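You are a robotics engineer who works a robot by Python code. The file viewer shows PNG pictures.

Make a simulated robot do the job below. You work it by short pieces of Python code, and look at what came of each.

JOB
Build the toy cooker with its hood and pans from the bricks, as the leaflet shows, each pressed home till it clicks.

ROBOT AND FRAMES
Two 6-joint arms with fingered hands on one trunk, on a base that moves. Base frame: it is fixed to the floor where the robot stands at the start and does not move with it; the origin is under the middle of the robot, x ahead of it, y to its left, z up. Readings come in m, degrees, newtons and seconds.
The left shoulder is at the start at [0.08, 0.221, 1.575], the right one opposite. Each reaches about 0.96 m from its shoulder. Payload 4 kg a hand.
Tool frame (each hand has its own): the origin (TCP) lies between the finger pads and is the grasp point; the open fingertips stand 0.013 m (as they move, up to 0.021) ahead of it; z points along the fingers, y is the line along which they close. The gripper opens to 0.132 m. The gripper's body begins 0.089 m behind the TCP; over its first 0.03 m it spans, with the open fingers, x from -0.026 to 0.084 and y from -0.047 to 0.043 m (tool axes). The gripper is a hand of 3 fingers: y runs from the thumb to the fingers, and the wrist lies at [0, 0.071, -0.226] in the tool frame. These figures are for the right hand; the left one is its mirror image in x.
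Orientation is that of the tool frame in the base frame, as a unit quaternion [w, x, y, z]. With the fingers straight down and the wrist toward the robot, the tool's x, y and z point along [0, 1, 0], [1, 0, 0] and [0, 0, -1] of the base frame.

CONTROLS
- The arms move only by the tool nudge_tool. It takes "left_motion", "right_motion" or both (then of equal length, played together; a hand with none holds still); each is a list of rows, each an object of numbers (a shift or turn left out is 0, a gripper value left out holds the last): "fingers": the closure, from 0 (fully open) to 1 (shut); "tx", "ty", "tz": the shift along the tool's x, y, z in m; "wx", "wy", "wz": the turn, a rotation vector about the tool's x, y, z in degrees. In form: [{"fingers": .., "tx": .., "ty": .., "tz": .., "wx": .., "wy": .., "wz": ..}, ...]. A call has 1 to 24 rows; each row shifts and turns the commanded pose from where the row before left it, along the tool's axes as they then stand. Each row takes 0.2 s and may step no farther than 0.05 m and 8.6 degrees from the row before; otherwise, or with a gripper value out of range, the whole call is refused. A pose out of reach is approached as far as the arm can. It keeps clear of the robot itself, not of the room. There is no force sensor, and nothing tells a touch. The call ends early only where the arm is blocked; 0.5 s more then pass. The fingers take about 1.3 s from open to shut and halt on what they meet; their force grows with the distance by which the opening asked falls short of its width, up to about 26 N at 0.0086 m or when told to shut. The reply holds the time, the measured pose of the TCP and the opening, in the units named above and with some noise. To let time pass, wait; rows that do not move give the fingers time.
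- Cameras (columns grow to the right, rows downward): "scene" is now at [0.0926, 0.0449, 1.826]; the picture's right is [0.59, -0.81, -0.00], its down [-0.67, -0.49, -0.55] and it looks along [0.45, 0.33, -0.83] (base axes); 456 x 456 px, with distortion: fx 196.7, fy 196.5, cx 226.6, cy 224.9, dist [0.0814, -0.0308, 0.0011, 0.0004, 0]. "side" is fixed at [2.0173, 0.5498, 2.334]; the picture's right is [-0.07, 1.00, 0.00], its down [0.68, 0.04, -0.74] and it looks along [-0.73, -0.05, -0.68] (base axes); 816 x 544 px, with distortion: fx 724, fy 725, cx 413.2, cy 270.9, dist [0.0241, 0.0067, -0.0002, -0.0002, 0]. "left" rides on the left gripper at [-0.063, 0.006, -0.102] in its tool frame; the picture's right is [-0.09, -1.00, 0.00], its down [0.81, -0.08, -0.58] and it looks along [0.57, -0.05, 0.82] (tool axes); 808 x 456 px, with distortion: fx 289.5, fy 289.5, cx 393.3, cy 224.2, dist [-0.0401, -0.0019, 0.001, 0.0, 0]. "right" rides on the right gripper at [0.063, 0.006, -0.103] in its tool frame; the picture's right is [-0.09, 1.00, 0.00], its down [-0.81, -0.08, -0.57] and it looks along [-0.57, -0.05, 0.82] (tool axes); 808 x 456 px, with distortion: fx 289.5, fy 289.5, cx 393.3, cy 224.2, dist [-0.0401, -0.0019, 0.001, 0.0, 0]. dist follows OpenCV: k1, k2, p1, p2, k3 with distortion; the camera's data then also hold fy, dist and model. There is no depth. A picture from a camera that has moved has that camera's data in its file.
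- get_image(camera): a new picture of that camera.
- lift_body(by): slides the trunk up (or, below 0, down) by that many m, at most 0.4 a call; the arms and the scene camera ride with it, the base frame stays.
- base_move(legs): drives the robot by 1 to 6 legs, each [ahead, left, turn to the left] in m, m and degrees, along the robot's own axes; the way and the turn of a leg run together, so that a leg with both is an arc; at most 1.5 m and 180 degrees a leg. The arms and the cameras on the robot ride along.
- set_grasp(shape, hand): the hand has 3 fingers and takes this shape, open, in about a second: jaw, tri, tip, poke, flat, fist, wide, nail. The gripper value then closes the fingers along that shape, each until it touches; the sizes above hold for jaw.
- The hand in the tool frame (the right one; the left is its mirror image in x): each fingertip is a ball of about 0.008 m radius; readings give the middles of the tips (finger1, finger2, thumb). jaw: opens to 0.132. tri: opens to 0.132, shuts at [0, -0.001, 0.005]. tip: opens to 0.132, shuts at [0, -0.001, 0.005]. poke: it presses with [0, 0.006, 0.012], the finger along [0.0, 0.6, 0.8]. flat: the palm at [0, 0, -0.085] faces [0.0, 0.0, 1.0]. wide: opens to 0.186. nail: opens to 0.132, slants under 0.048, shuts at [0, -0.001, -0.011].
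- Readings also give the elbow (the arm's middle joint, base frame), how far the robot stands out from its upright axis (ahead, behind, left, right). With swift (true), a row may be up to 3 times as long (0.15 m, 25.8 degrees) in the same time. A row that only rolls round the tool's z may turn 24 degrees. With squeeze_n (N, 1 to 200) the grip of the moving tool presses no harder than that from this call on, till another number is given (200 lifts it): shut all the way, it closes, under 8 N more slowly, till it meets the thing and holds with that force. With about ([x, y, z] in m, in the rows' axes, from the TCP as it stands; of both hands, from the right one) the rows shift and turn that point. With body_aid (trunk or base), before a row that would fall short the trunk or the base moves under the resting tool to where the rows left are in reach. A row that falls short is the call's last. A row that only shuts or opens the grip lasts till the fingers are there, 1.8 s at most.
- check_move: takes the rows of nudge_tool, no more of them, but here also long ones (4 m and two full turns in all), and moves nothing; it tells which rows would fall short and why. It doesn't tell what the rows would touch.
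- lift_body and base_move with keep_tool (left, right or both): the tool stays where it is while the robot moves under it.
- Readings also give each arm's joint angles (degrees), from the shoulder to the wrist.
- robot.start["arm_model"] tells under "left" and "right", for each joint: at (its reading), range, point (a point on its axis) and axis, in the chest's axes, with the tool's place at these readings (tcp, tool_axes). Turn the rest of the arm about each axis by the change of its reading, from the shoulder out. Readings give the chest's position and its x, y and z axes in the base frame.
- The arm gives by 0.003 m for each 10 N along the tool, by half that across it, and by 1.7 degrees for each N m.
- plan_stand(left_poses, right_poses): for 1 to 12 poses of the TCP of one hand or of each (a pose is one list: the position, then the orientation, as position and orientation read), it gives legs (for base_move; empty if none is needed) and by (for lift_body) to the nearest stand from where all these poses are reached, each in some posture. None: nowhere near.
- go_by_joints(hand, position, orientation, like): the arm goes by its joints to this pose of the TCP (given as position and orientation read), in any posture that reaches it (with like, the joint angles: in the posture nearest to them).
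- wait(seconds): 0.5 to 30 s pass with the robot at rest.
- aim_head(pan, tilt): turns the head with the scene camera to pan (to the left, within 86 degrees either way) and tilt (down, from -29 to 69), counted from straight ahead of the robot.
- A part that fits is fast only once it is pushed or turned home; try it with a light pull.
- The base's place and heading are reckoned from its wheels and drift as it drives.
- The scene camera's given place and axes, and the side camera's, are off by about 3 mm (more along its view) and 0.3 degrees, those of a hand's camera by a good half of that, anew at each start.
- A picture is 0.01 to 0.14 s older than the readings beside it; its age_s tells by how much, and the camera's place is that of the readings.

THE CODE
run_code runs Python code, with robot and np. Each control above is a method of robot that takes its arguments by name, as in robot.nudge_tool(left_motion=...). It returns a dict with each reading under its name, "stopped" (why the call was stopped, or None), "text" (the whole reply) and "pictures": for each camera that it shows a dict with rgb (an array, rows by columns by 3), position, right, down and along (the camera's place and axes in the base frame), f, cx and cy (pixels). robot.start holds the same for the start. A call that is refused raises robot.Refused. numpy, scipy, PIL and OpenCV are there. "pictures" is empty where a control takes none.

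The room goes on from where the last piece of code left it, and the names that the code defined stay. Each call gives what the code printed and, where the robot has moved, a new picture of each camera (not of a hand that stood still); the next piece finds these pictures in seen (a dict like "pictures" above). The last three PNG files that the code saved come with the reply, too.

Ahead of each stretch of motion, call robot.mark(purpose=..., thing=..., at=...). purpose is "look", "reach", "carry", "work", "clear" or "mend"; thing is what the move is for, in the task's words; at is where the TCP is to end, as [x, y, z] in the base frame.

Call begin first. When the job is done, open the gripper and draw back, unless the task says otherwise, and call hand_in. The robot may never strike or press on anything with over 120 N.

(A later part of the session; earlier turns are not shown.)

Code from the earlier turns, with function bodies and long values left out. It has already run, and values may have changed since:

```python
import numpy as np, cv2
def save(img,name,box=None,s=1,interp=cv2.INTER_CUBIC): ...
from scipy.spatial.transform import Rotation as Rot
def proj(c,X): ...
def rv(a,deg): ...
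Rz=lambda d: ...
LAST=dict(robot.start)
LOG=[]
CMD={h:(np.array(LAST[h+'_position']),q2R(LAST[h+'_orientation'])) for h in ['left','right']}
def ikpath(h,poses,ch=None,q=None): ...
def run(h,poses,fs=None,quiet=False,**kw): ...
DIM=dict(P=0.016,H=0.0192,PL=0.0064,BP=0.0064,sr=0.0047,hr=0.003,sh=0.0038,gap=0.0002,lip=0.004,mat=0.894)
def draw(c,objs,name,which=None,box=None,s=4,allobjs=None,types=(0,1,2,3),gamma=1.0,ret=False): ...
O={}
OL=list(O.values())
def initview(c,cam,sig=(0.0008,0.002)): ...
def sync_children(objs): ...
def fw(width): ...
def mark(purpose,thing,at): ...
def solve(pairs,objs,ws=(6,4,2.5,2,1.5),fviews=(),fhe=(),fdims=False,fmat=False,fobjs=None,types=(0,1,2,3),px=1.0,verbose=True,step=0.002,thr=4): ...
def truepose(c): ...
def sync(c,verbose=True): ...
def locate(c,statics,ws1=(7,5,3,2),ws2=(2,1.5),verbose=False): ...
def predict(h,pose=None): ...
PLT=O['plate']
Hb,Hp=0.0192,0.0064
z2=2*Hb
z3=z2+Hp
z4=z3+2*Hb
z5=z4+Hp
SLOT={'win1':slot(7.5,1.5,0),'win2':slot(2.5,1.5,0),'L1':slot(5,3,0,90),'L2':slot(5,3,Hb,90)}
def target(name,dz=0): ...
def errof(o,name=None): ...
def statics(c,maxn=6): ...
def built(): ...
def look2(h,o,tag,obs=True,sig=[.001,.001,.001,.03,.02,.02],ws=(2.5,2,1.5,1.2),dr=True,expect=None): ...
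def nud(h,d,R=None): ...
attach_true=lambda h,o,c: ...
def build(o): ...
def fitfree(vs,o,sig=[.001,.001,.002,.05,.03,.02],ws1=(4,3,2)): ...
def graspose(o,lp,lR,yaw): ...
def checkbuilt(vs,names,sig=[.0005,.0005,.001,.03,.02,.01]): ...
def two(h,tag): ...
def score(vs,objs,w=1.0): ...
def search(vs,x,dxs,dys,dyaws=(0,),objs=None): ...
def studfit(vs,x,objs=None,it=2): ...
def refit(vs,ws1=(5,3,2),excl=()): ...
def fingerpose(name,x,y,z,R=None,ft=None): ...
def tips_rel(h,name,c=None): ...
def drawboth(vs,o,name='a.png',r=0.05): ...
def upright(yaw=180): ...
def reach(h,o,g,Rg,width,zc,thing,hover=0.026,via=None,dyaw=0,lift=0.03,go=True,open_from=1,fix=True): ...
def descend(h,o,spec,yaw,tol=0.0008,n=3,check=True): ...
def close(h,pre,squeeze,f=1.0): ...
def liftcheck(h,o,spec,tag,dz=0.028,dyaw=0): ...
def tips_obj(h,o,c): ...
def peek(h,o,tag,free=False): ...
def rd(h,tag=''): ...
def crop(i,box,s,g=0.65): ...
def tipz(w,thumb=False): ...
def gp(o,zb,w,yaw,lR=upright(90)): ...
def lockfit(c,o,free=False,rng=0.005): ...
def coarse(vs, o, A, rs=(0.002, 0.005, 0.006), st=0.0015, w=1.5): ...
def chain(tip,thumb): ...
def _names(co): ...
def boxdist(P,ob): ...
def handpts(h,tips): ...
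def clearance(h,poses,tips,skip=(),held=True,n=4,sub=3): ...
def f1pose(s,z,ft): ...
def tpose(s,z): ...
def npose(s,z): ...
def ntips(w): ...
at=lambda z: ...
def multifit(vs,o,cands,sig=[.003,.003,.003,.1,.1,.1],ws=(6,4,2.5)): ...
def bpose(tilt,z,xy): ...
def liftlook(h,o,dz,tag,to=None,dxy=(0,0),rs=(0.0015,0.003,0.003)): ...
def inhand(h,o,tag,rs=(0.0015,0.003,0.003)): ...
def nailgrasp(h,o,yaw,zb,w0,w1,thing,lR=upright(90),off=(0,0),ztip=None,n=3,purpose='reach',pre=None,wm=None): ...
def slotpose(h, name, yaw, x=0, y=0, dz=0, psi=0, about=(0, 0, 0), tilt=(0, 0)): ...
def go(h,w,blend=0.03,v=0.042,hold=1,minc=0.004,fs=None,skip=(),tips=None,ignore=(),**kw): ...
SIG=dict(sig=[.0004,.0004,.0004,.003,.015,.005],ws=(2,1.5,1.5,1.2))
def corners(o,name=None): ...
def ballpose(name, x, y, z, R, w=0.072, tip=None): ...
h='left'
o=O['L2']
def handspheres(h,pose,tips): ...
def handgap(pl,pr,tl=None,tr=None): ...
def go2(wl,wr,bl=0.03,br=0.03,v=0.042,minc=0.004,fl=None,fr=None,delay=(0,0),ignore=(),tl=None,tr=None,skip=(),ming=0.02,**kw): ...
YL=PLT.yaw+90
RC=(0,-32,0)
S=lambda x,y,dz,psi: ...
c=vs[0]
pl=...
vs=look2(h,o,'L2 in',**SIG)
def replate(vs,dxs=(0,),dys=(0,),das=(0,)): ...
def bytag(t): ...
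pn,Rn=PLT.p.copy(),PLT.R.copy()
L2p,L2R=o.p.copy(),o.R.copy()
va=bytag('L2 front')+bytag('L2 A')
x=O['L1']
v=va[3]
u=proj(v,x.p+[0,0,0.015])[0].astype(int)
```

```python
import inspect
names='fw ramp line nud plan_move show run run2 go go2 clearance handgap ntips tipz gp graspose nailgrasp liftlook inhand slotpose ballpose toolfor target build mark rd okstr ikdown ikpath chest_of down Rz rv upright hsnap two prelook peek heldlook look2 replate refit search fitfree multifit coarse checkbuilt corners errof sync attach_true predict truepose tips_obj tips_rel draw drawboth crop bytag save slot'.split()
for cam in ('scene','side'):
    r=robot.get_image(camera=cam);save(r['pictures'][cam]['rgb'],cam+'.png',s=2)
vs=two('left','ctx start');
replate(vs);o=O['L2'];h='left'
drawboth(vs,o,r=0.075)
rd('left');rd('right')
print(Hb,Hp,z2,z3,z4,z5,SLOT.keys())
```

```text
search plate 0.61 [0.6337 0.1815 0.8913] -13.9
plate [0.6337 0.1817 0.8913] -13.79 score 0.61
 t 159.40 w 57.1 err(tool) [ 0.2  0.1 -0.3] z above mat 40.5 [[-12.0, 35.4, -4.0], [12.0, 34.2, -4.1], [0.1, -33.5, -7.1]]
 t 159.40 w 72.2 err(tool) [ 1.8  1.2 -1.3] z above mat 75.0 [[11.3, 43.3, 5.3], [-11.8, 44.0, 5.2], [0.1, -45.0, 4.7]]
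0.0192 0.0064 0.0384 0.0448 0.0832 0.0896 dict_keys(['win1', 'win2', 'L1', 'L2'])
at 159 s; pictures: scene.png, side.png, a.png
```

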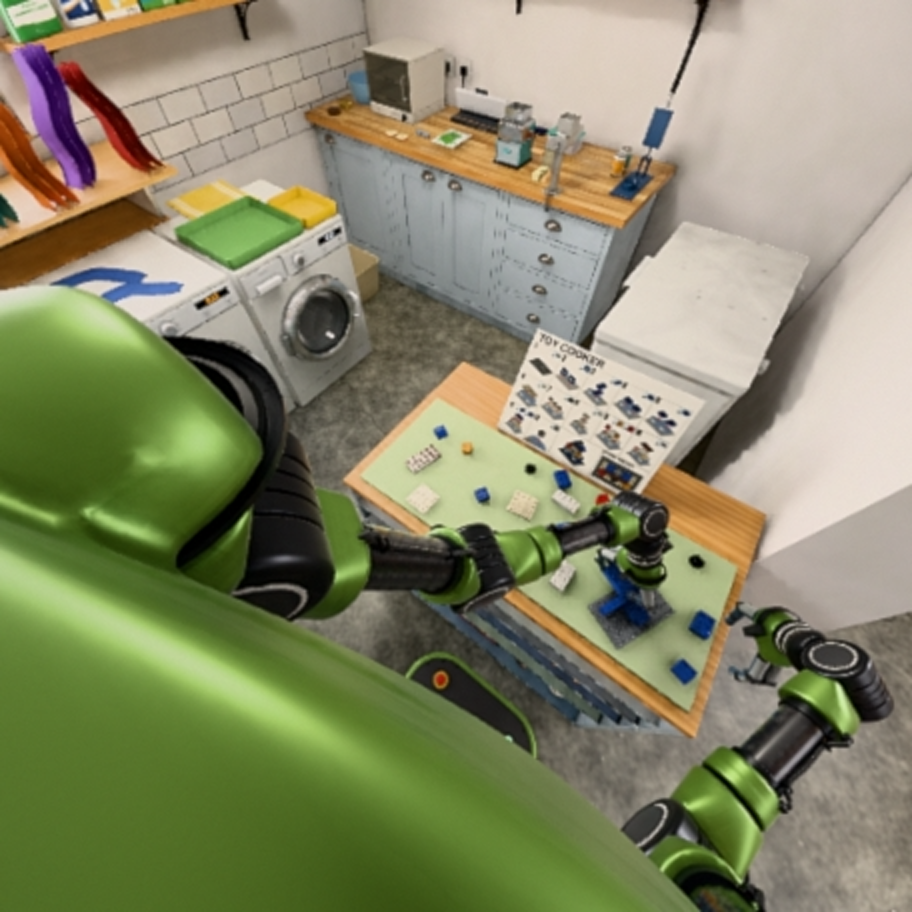

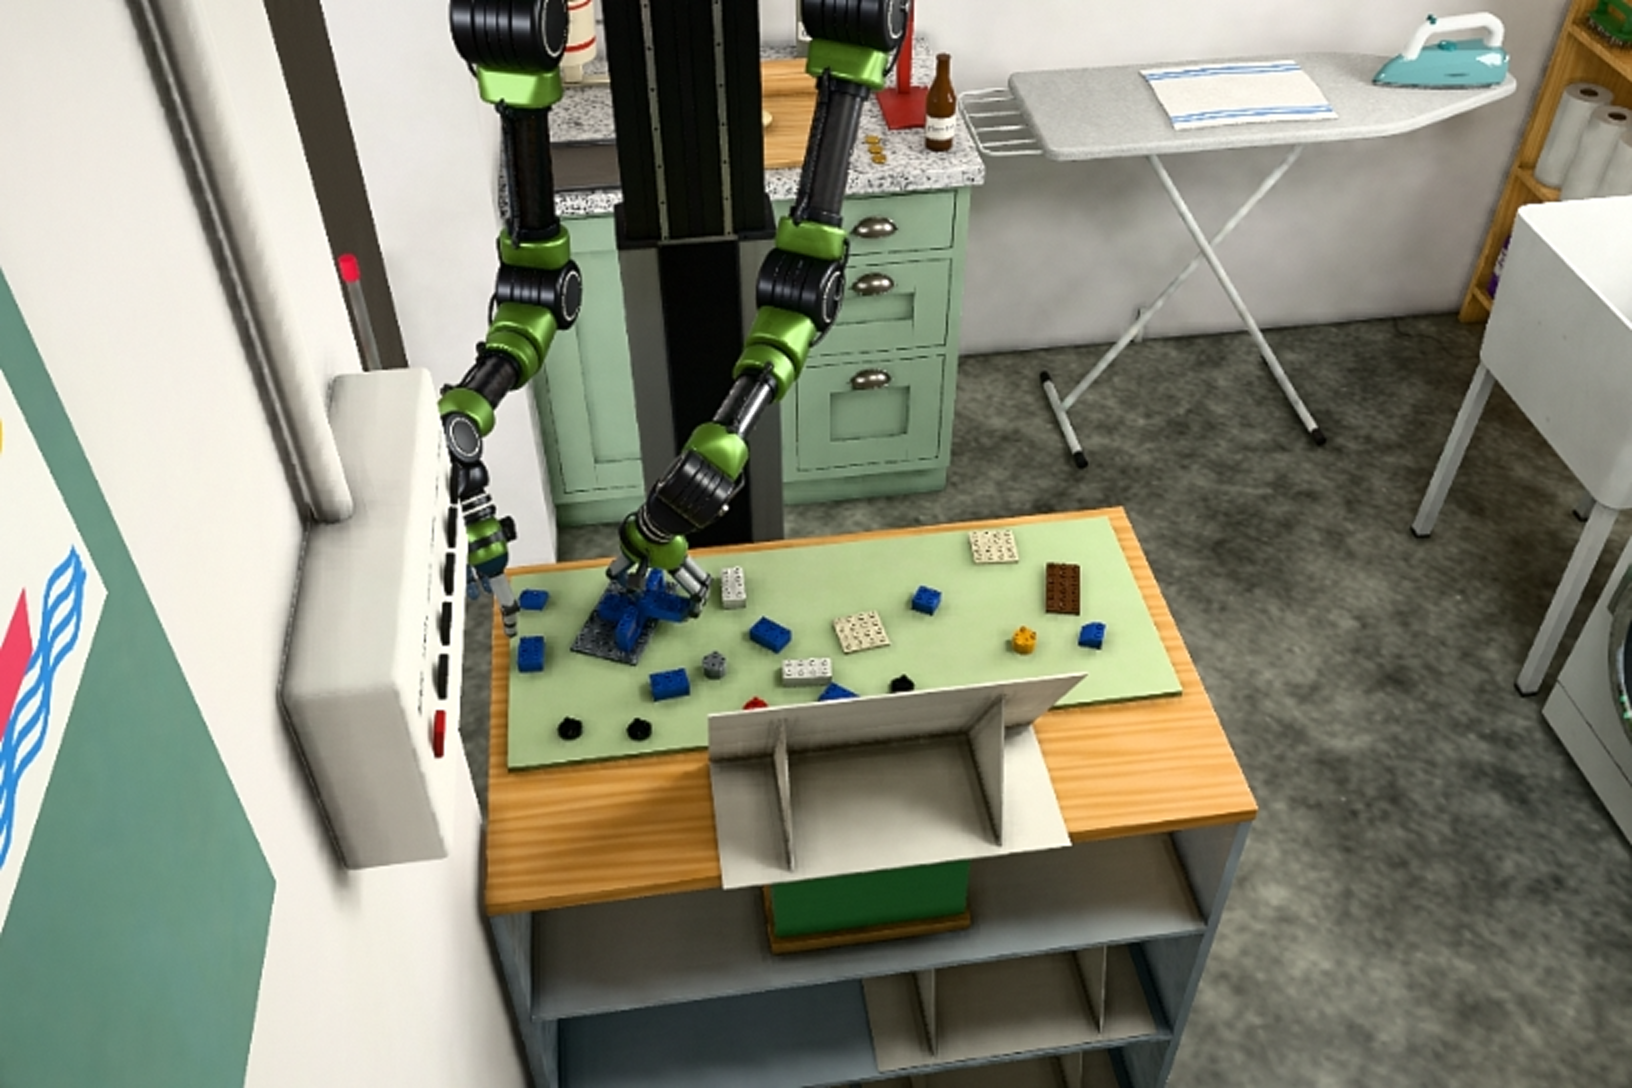

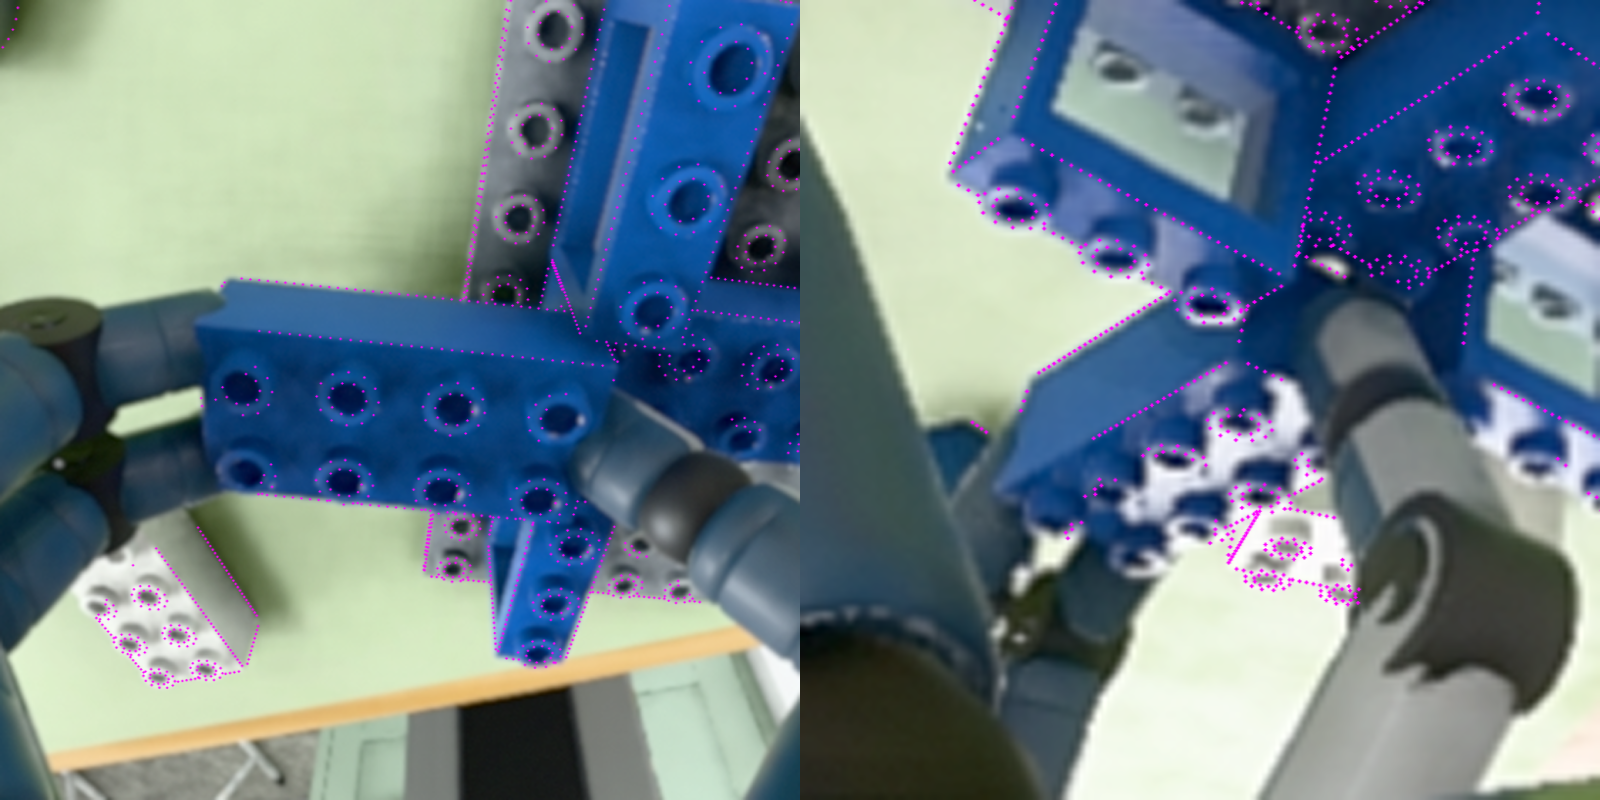

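```python
L1=O['L1'];lp,lR=SLOT['L1']
Rt=rv([1,0,0],2.9);a=lp+np.array([0,-0.032,0]);L1.lp=a+Rt@(lp-a);L1.lR=Rt@lR;sync_children(OL)
fitfree(vs,o,sig=[.001,.001,.001,.02,.02,.02],ws1=(3,2));attach_true(h,o,vs[0]);sync(vs[0]);sync(vs[1]);corners(o);tips_obj(h,o,vs[0])
checkbuilt(vs,['L1'],sig=[.0005,.0005,.002,.06,.02,.01])
S=lambda x,y,dz,psi,tilt=0:slotpose(h,'L2',YL,x,y,dz,psi,RC,(tilt,0))
for y in (59,40,20,6,0): 
    print(y,end=' ');clearance(h,[S(0,y,11,0,1.5)],LAST[h+'_fingertips'],n=4)
```

```text
ctx start/L2:219/229 0.23 | ctx start obs/L2:139/140 0.20 |
ERR L2 (array([-0.46, 58.98,  7.04]), array([-0.26,  0.14,  0.57])) sd [0.16 0.17 0.17] plate [0.6337 0.1817 0.8913] -13.8
true-cmd mm [ 0.24  0.03 -0.43] deg [0.01 0.11 0.22] | true-meas [ 0.38 -0.07 -0.72]
true-cmd mm [ 0.47 -0.84  0.65] deg [-0.02 -0.25  0.39] | true-meas [ 0.27  1.36 -0.65]
corners [[-16.02, 26.94, 7.22], [15.73, 27.26, 7.14], [-16.66, 90.7, 6.94], [15.1, 91.01, 6.85], [-15.98, 27.03, 26.42], [15.78, 27.34, 26.34], [-16.61, 90.78, 26.14], [15.15, 91.1, 26.05]]
tips in brick frame [array([-33.6,  10.6,  12.8]), array([-32.5, -13.4,  12.9]), array([35.3, -1.8, 12.7])] tool-cmd [0. 0. 0.]
check L1 (array([-0.07,  0.03,  1.57]), array([ 2.71,  0.35, -0.09])) sd z 0.17
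59 clear mm: win1 0.1 held@0.0 | win2 0.1 held@0.0 | L1 3.8 held@0.0 | plate 26.0 held@0.0
40 clear mm: win1 0.1 held@0.0 | win2 0.1 held@0.0 | L1 4.3 held@0.0 | plate 26.0 held@0.0
20 clear mm: win1 0.1 held@0.0 | win2 0.1 held@0.0 | L1 4.8 held@0.0 | plate 26.0 held@0.0
6 clear mm: win1 -1.2 f0.0.00@0.0 | win2 0.1 held@0.0 | L1 5.1 held@0.0 | plate 26.0 held@0.0
0 clear mm: win1 -4.8 f0.0.00@0.0 | win2 -2.3 f0.0.00@0.0 | L1 5.4 held@0.0 | plate 26.0 held@0.0
at 159 s; pictures: none, as the robot has not moved
```

```python
pl=[S(-0.2,59.5,10,0.2,0.5),S(-0.1,57,11.5,0,1.0)]+[S(0,y,11.5,0,1.5) for y in (48,37,26,17,11,8)]
_,E=ikpath(h,pl);print(E.max())
mark('carry','blue 2x4 brick',pl[-1][0]);run(h,pl);rd(h)
vs=look2(h,o,'L2 in');corners(o);tips_rel(h,'L2',vs[0])
```

```text
1.0721415731227315e-06
left t=161.4 pos [0.6322 0.1877 0.9357] err mm [-1.5 -0.5 -0.6] rot err [ 0.03 -0.13  0.15] grip 0.0571 q [-37.5, 26.3, 0.0, 55.1, 36.0, -76.2, 94.5] chest z 1.5735 stopped None
 t 161.40 w 57.1 err(tool) [ 1.3 -0.9  0.6] z above mat 44.4 [[-12.0, 35.4, -4.0], [12.0, 34.2, -4.1], [0.1, -33.5, -7.1]]
L2 in/L2:220/229 0.25 | L2 in/plate:590/619 0.31 | L2 in obs/L2:164/170 0.25 | L2 in obs/plate:907/920 0.19 |
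ERR (array([ 0.04,  7.89, 11.91]), array([ 1.86,  0.12, -0.08])) sd [0.17 0.17 0.18] | plate [0.6328 0.1817 0.8913] -13.64 | tool-cmd (plate axes) [-0.92 -0.38 -0.5 ] in tool [-1.61  1.21  7.16]
corners [[-15.88, -23.96, 10.91], [15.88, -24.0, 10.84], [-15.79, 39.77, 12.98], [15.97, 39.73, 12.91], [-15.84, -24.58, 30.1], [15.92, -24.62, 30.03], [-15.75, 39.15, 32.17], [16.01, 39.11, 32.1]]
tips rel slot [array([10.6, 41.1, 25.6]), array([-13.4,  40. ,  25.6]), array([ -1.8, -27.8,  23.6])]
at 161 s; pictures: scene, left, side, a.png
```

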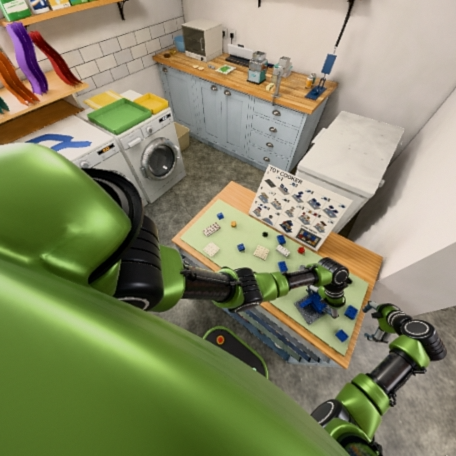

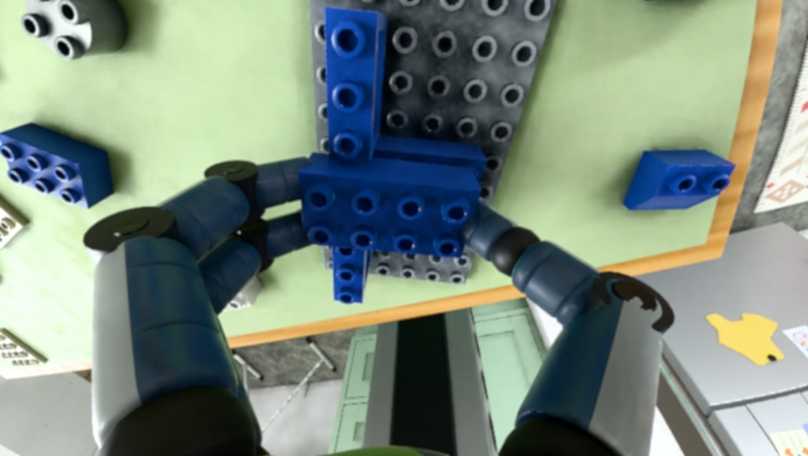

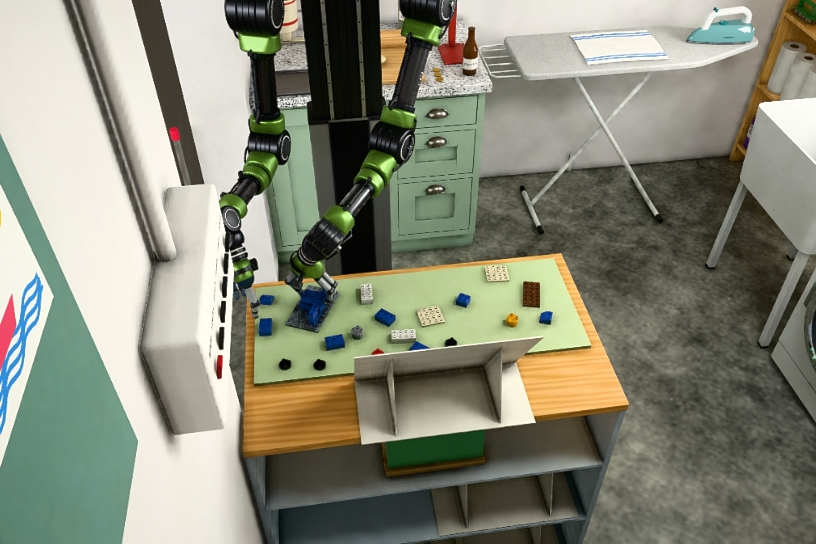

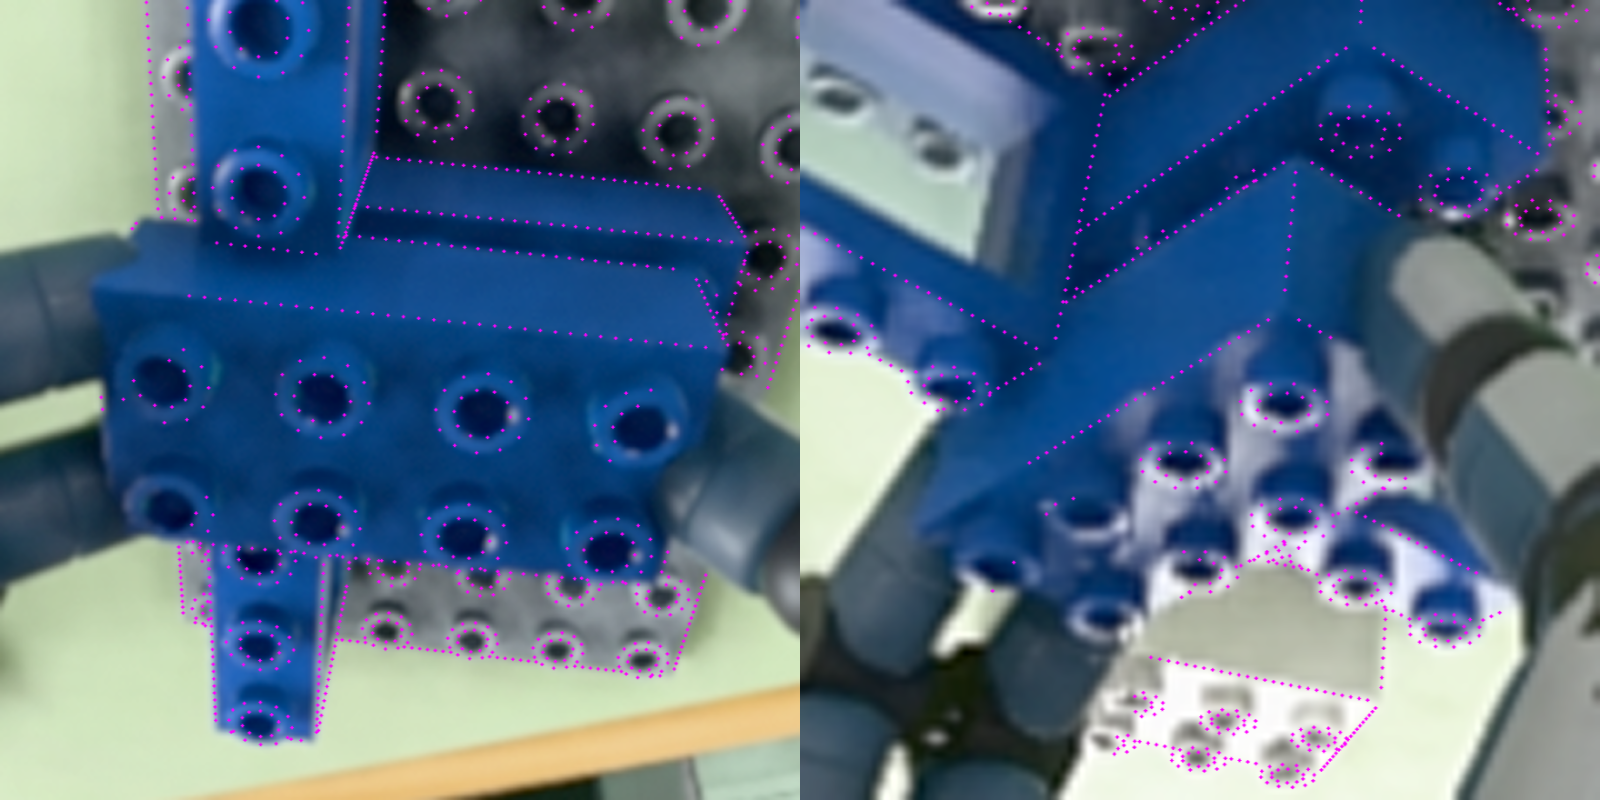

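```python
attach_true(h,o,vs[0]);sync(vs[0])
pl=[S(0,3,10.5,0,2.2),S(0,0,9.5,0,2.6),S(0,-1,7.5,0,2.7),S(0,-1,6.5,0,2.7)]
mark('carry','blue 2x4 brick',pl[-1][0]);run(h,pl);rd(h)
vs=look2(h,o,'L2 in2');corners(o);tips_rel(h,'L2',vs[0])
```

```text
true-cmd mm [-0.99 -0.15 -0.5 ] deg [ 0.02 -0.12  0.18] | true-meas [0.5  0.36 0.13]
left t=162.8 pos [0.6308 0.1789 0.9334] err mm [ 0.3 -0.4  1.5] rot err [-0.25 -0.1  -0.12] grip 0.0548 q [-38.7, 26.8, 0.0, 54.0, 35.5, -74.8, 95.0] chest z 1.5735 stopped None
 t 162.80 w 54.8 err(tool) [-0.4 -0.2 -1.5] z above mat 42.1 [[-11.5, 34.8, -5.7], [12.3, 34.7, -5.9], [-0.2, -34.1, -7.8]]
L2 in2/L2:223/233 0.32 | L2 in2/plate:352/557 0.92 | L2 in2 obs/L2:178/184 0.35 | L2 in2 obs/plate:820/837 0.25 |
ERR (array([-0.13, -1.29,  9.77]), array([ 2.79,  0.51, -0.72])) sd [0.22 0.19 0.22] | plate [0.6324 0.1805 0.8913] -13.13 | tool-cmd (plate axes) [ 0.08 -0.73  1.3 ] in tool [-1.33  0.53  6.63]
corners [[-16.41, -32.94, 8.36], [15.34, -33.33, 8.07], [-15.6, 30.74, 11.46], [16.16, 30.35, 11.17], [-16.25, -33.87, 27.54], [15.51, -34.26, 27.25], [-15.44, 29.81, 30.64], [16.32, 29.42, 30.35]]
tips rel slot [array([10.4, 31.7, 25. ]), array([-13.4,  31.9,  25.1]), array([ -1.8, -37. ,  21.2])]
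at 163 s; pictures: scene, left, side, a.png
```

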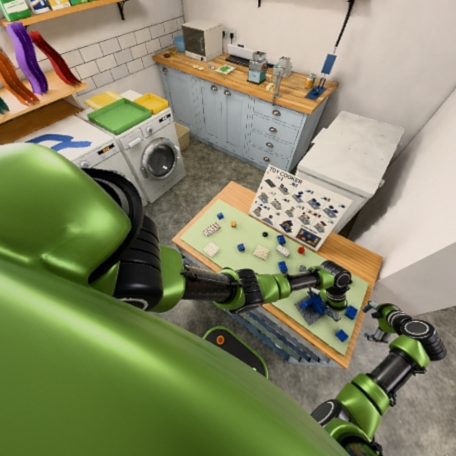

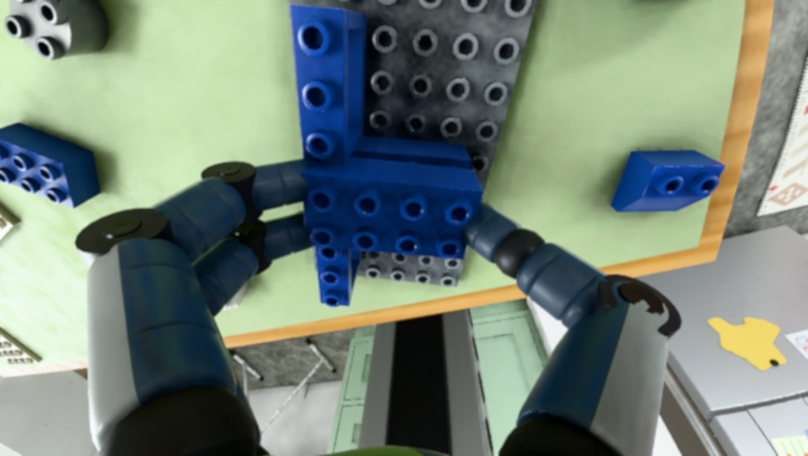

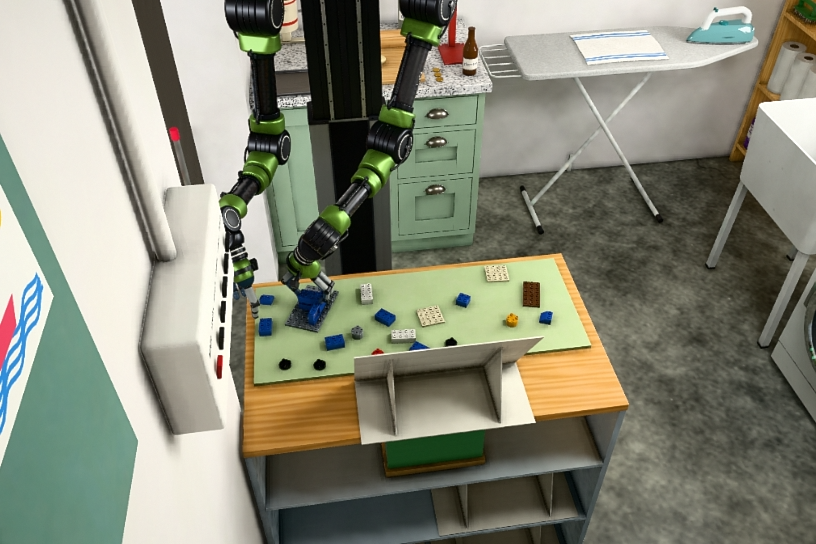

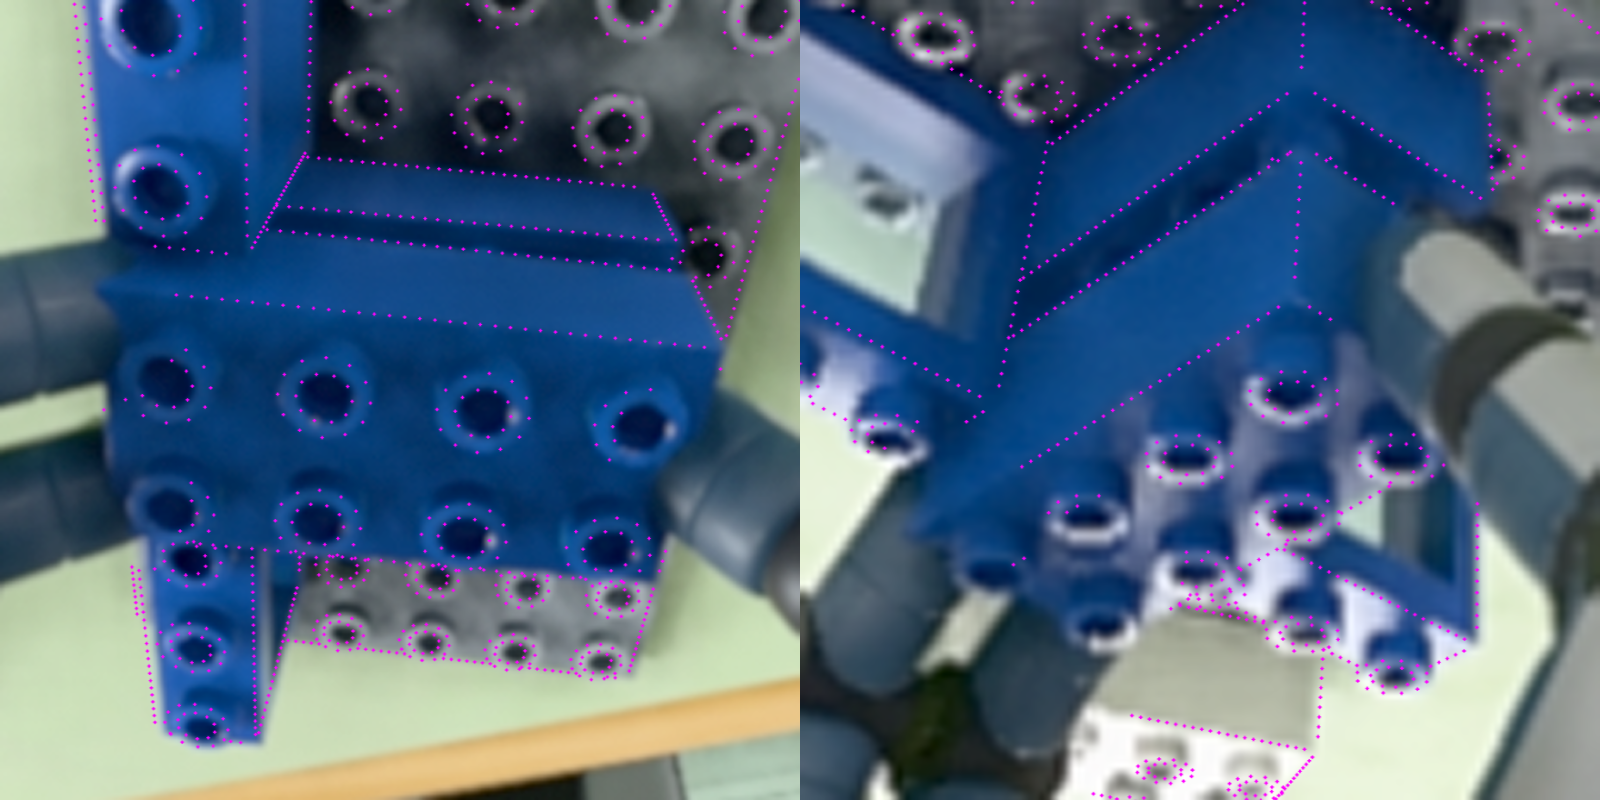

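```python
vs=two('left','L2 in2b');rd(h);replate(vs);predict(h,truepose(vs[0]));fitfree(vs,o,ws1=(3,2));corners(o);tips_rel(h,'L2',vs[0])
p_,R_=PLT.p.copy(),PLT.R.copy()
s=solve([(v,built()) for v in vs],OL,ws=(2.5,2,1.5),fobjs={PLT:(p_,R_,[.002,.002,.002,.05,.05,.02],R_)})
print('plate free',(PLT.p-p_)*1000,np.degrees(Rot.from_matrix(R_.T@PLT.R).as_rotvec()));drawboth(vs,o,r=0.06)
PLT.p,PLT.R=p_,R_;sync_children(OL)
```

```text
t 162.80 w 54.8 err(tool) [-0.4 -0.2 -1.5] z above mat 42.1 [[-11.5, 34.8, -5.7], [12.3, 34.7, -5.9], [-0.2, -34.1, -7.8]]
search plate 0.59 [0.6323 0.1799 0.8913] -12.7
plate [0.6323 0.1798 0.8913] -12.82 score 0.58
L2 in2b/L2:228/233 0.28 | L2 in2b obs/L2:175/183 0.26 |
ERR L2 (array([-0.3 , -0.43,  9.57]), array([ 2.96,  0.58, -1.13])) sd [0.21 0.19 0.2 ] plate [0.6323 0.1799 0.8913] -12.82
corners [[-16.81, -31.95, 8.09], [14.94, -32.57, 7.76], [-15.55, 31.71, 11.39], [16.21, 31.09, 11.05], [-16.63, -32.95, 27.27], [15.12, -33.56, 26.93], [-15.36, 30.71, 30.56], [16.39, 30.1, 30.22]]
tips rel slot [array([10.6, 32.5, 24.9]), array([-13.2,  32.8,  25. ]), array([ -2. , -36.1,  21.2])]
L2 in2b/plate:523/565 0.25 | L2 in2b/win1:114/116 0.36 | L2 in2b/win2:118/155 0.98 | L2 in2b/L1:55/55 0.39 | L2 in2b obs/plate:836/843 0.21 | L2 in2b obs/win1:88/89 0.26 | L2 in2b obs/win2:149/154 0.45 | L2 in2b obs/L1:66/77 0.18 |
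plate free [ 0.0538 -0.0165  0.1519] [ 0.0064 -0.071   0.0037]
at 163 s; pictures: a.png
```

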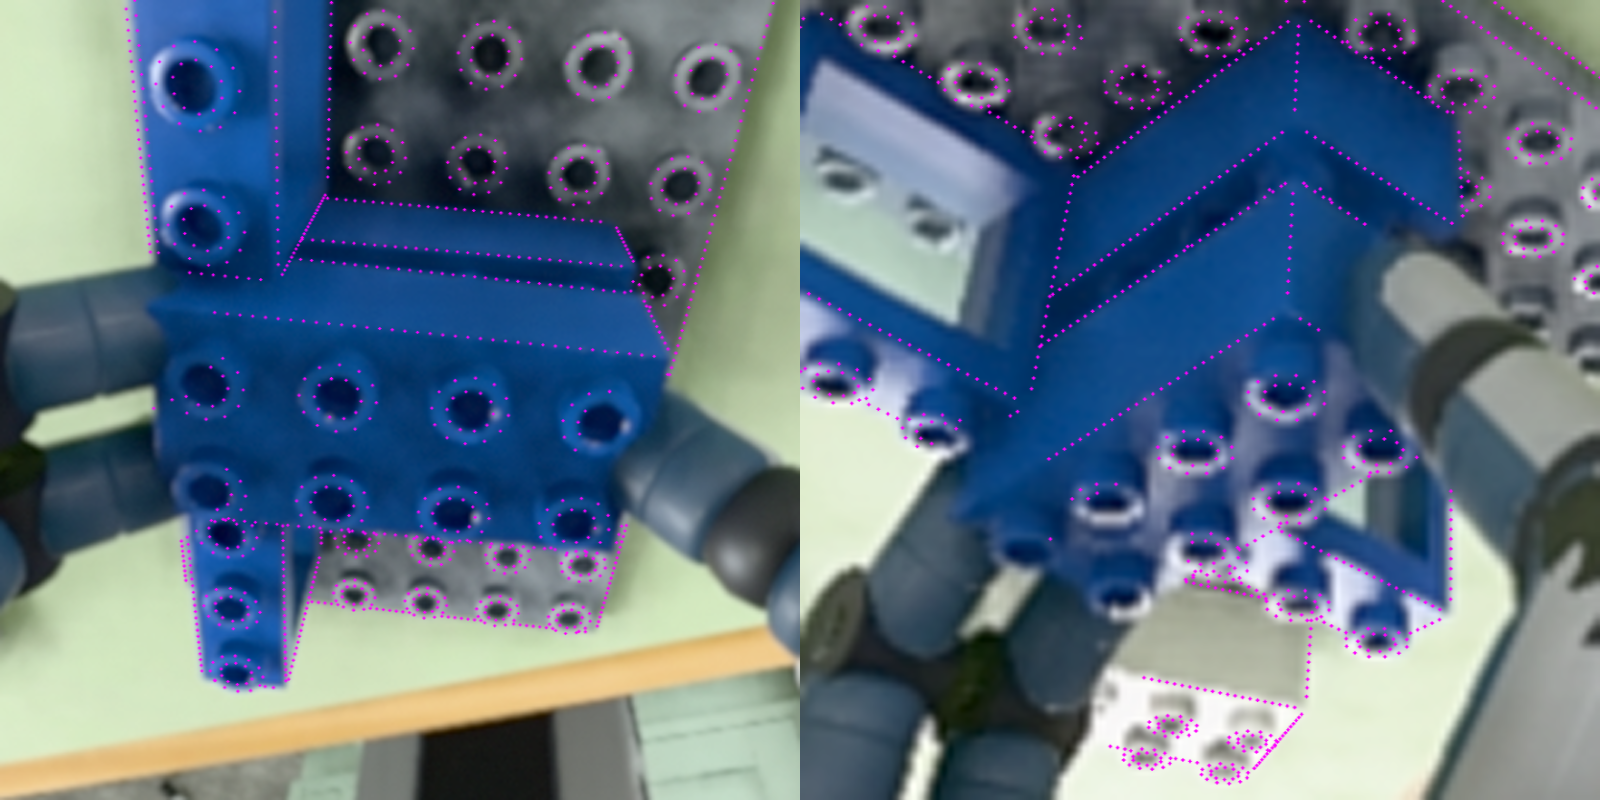

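```python
checkbuilt(vs,['win1','win2','L1'],sig=[.001,.001,.002,.06,.06,.03])
print(SLOT['win1'][0],SLOT['win2'][0])
save(np.concatenate([cv2.resize(crop(LOG.index(vs[0]) if False else [i for i,x in enumerate(LOG) if x is vs[0]][0],(270,100,430,320),5),(640,880)),cv2.resize(crop([i for i,x in enumerate(LOG) if x is vs[1]][0],(200,0,520,220),4),(1280,880))],1),'b.png')
```

```text
check win1 (array([0.26, 0.43, 0.19]), array([ 0.61, -0.56, -0.28])) sd z 0.24
check win2 (array([0.02, 0.11, 0.63]), array([-0.6 ,  0.16, -0.28])) sd z 0.18
check L1 (array([-0.17, -0.02,  1.86]), array([ 3.04,  0.14, -0.16])) sd z 0.54
[-0.04    0.024   0.0064] [0.04   0.024  0.0064]
at 163 s; pictures: b.png
```

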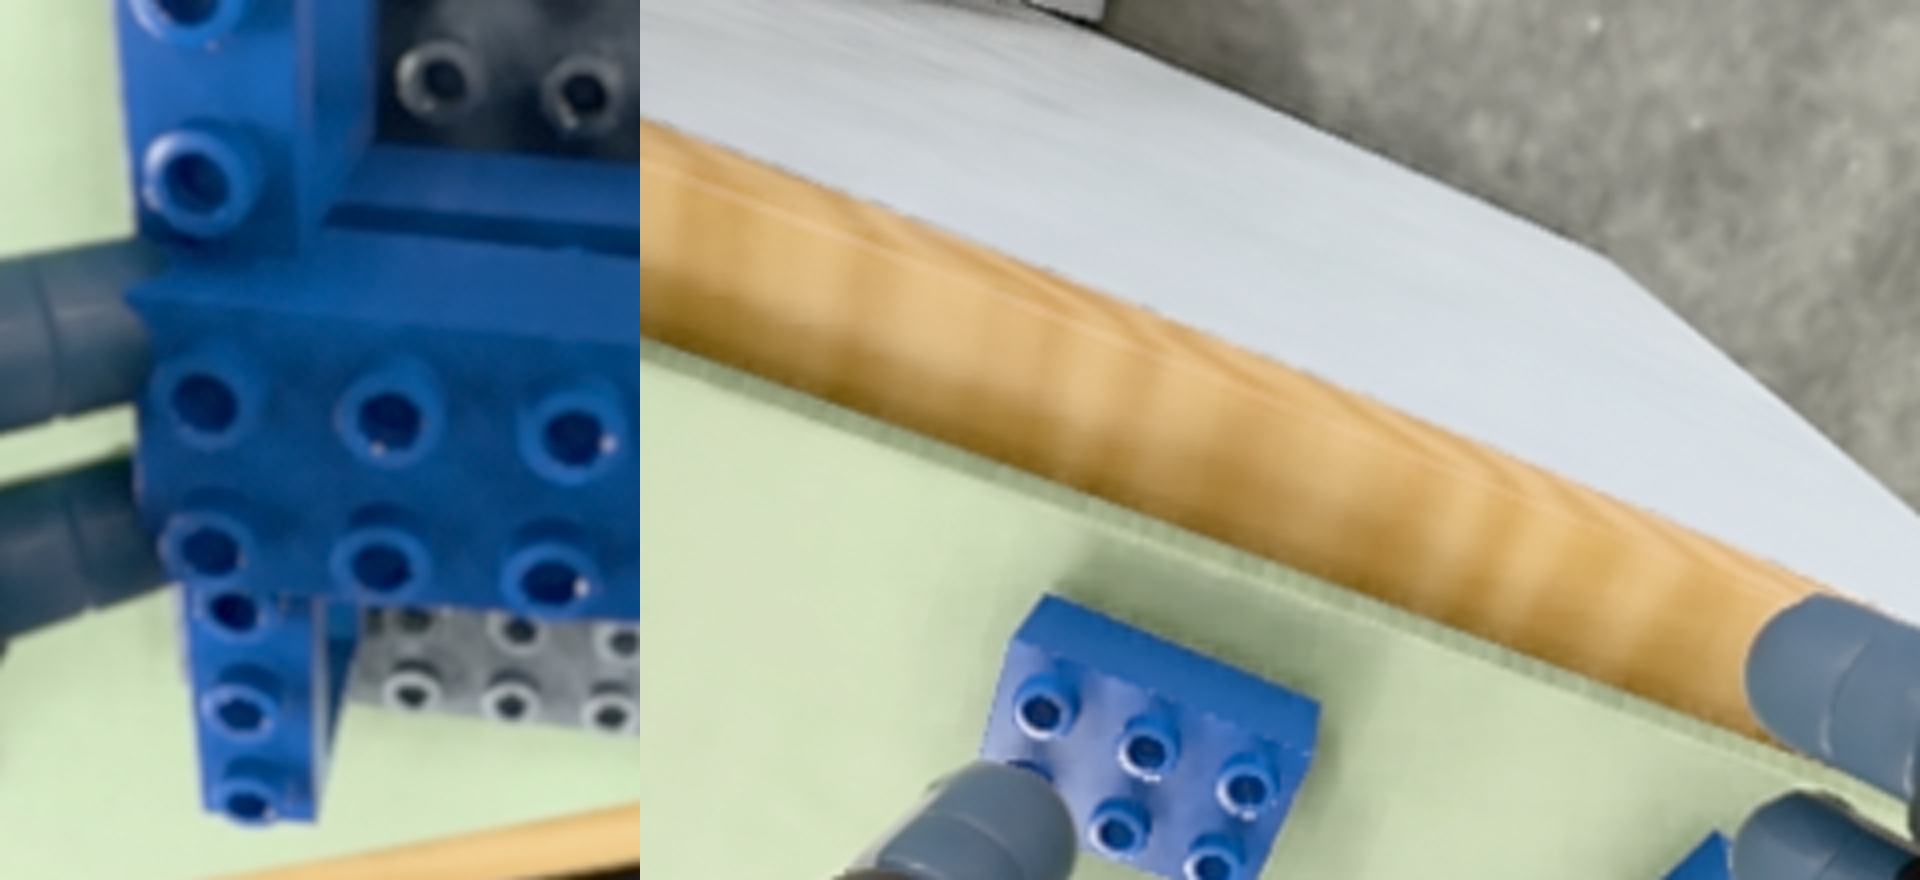

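```python
p_,R_=truepose(vs[0]);e=PLT.R.T@(p_-CMD[h][0]);CMD[h]=(CMD[h][0]+PLT.R@np.array([e[0],e[1],0]),R_)
pl=[nud(h,(0,0,2.5)),S(0,-1,8.6,0,3.2),S(0,-1,8.3,0,3.2)]
run(h,pl);rd(h)
vs=two(h,'L2 in3');replate(vs);predict(h,truepose(vs[0]));fitfree(vs,o,ws1=(3,2));corners(o);tips_rel(h,'L2',vs[0]);drawboth(vs,o)
```

```text
left t=164.0 pos [0.6302 0.1784 0.9342] err mm [0.2 1.1 0.2] rot err [ 0.44  0.2  -0.35] grip 0.0529 q [-39.4, 27.0, 0.0, 54.0, 34.2, -74.7, 96.8] chest z 1.5734 stopped None
 t 164.00 w 52.9 err(tool) [ 0.1  1.1 -0.1] z above mat 42.9 [[-11.8, 35.2, -7.5], [12.6, 35.7, -6.8], [-0.6, -34.7, -9.0]]
search plate 0.6 [0.6314 0.1786 0.8913] -11.3
plate [0.6313 0.1781 0.8913] -11.59 score 0.59
L2 in3/L2:223/239 0.28 | L2 in3 obs/L2:195/199 0.19 |
ERR L2 (array([-1.05, -0.04, 11.37]), array([ 4.04,  2.52, -1.74])) sd [0.2  0.18 0.19] plate [0.6313 0.1781 0.8913] -11.59
corners [[-17.92, -31.37, 9.86], [13.79, -32.29, 8.44], [-15.89, 32.2, 14.31], [15.83, 31.28, 12.88], [-17.1, -32.74, 29.0], [14.61, -33.65, 27.57], [-15.06, 30.84, 33.44], [16.65, 29.92, 32.02]]
tips rel slot [array([11.1, 33. , 28.4]), array([-13.3,  34.3,  27.8]), array([ -2.1, -36.3,  22.6])]
at 164 s; pictures: scene, side, a.png
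```

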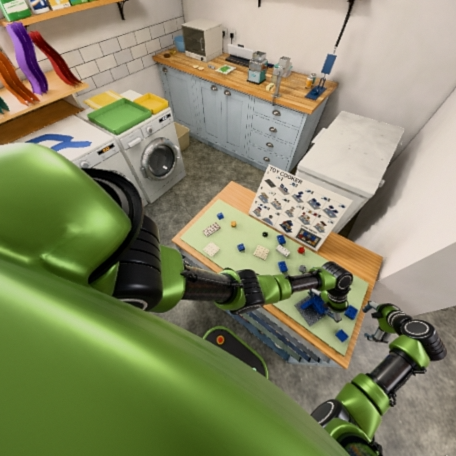

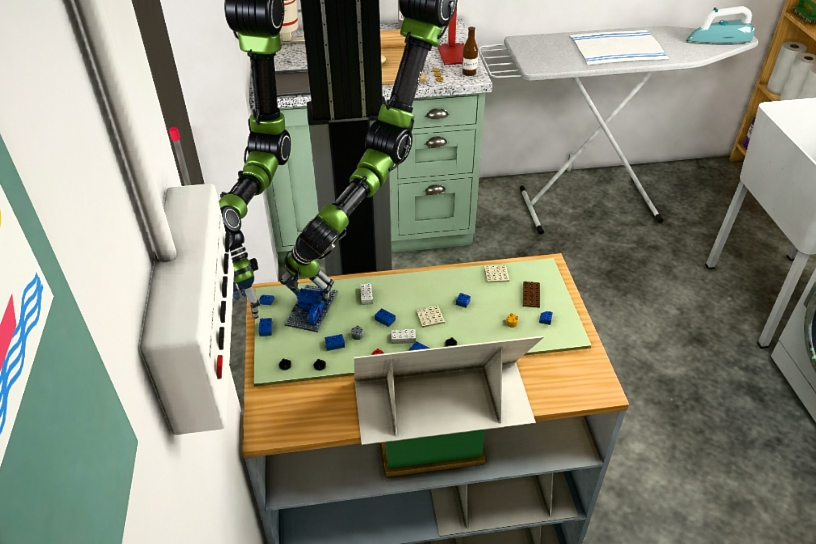

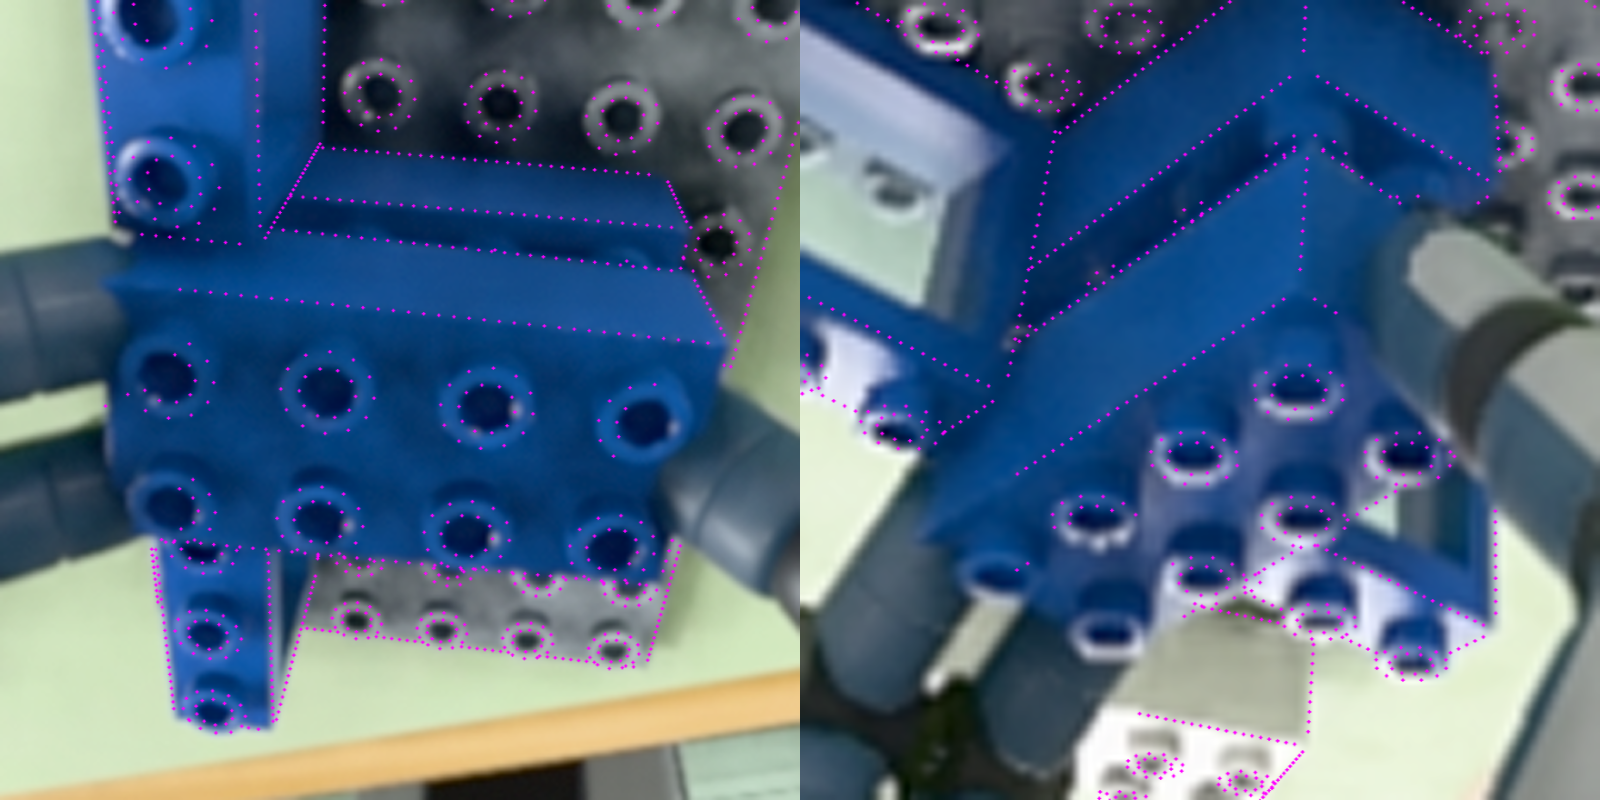

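```python
attach_true(h,o,vs[0]);sync(vs[0])
def turnabout(h,pt,deg,d=(0,0,0),pose=None):
    p,R=pose or CMD[h];Q=Rz(deg+1e-9);return (pt+Q@(p-pt)+PLT.R@np.array(d)/1000,Q@R)
pt=target('L2')[0]+PLT.R@np.array([0,0.028,0])
pl=[turnabout(h,pt,0,(0,0,0)),turnabout(h,pt,0.6,(0,0,-0.5)),turnabout(h,pt,1.3,(0.1,-0.3,-1.5)),turnabout(h,pt,1.7,(0.2,-0.7,-2.5)),turnabout(h,pt,1.7,(0.2,-0.8,-3))]
run(h,pl,[fw(0.054),fw(0.0572),None,None,None]);rd(h)
vs=two(h,'L2 in4');replate(vs);predict(h,truepose(vs[0]))
multifit(vs,o,[(o.p+PLT.R@np.array([0,dy,dz])/1000,o.R) for dy in(0,1.5) for dz in(0,-2.5,-5)]);fitfree(vs,o,ws1=(3,2));corners(o);tips_rel(h,'L2',vs[0]);drawboth(vs,o)
```

```text
true-cmd mm [-0.57  0.24  0.22] deg [ 0.44  0.17 -0.26] | true-meas [-0.75 -0.81 -0.02]
left t=165.3 pos [0.6313 0.1762 0.933 ] err mm [ 1.  -0.4  1.8] rot err [-0.14 -0.18  0.16] grip 0.0572 q [-39.4, 27.2, 0.0, 53.4, 34.3, -73.1, 98.1] chest z 1.575 stopped None
 t 165.30 w 57.2 err(tool) [-1.   0.  -1.8] z above mat 41.7 [[-11.4, 38.3, -4.9], [12.3, 37.7, -5.3], [-0.2, -38.9, -6.1]]
search plate 0.58 [0.6314 0.1782 0.8913] -11.6
plate [0.6314 0.1782 0.8913] -11.6 score 0.58
L2 in4/L2:253/265 0.28 | L2 in4 obs/L2:213/220 0.22 |
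L2 in4/L2:254/265 0.25 | L2 in4 obs/L2:213/222 0.21 |
ERR L2 (array([-0.14, -1.11,  4.99]), array([3.17, 0.33, 0.09])) sd [0.19 0.17 0.18] plate [0.6314 0.1782 0.8913] -11.6
corners [[-15.98, -32.97, 3.32], [15.78, -32.91, 3.14], [-16.07, 30.7, 6.84], [15.69, 30.75, 6.66], [-15.87, -34.03, 22.49], [15.89, -33.97, 22.31], [-15.95, 29.64, 26.01], [15.81, 29.69, 25.83]]
tips rel slot [array([11.6, 35.9, 24.9]), array([-12.1,  35.1,  25.2]), array([  0.8, -41.1,  18.3])]
at 165 s; pictures: scene, left, side, a.png
```

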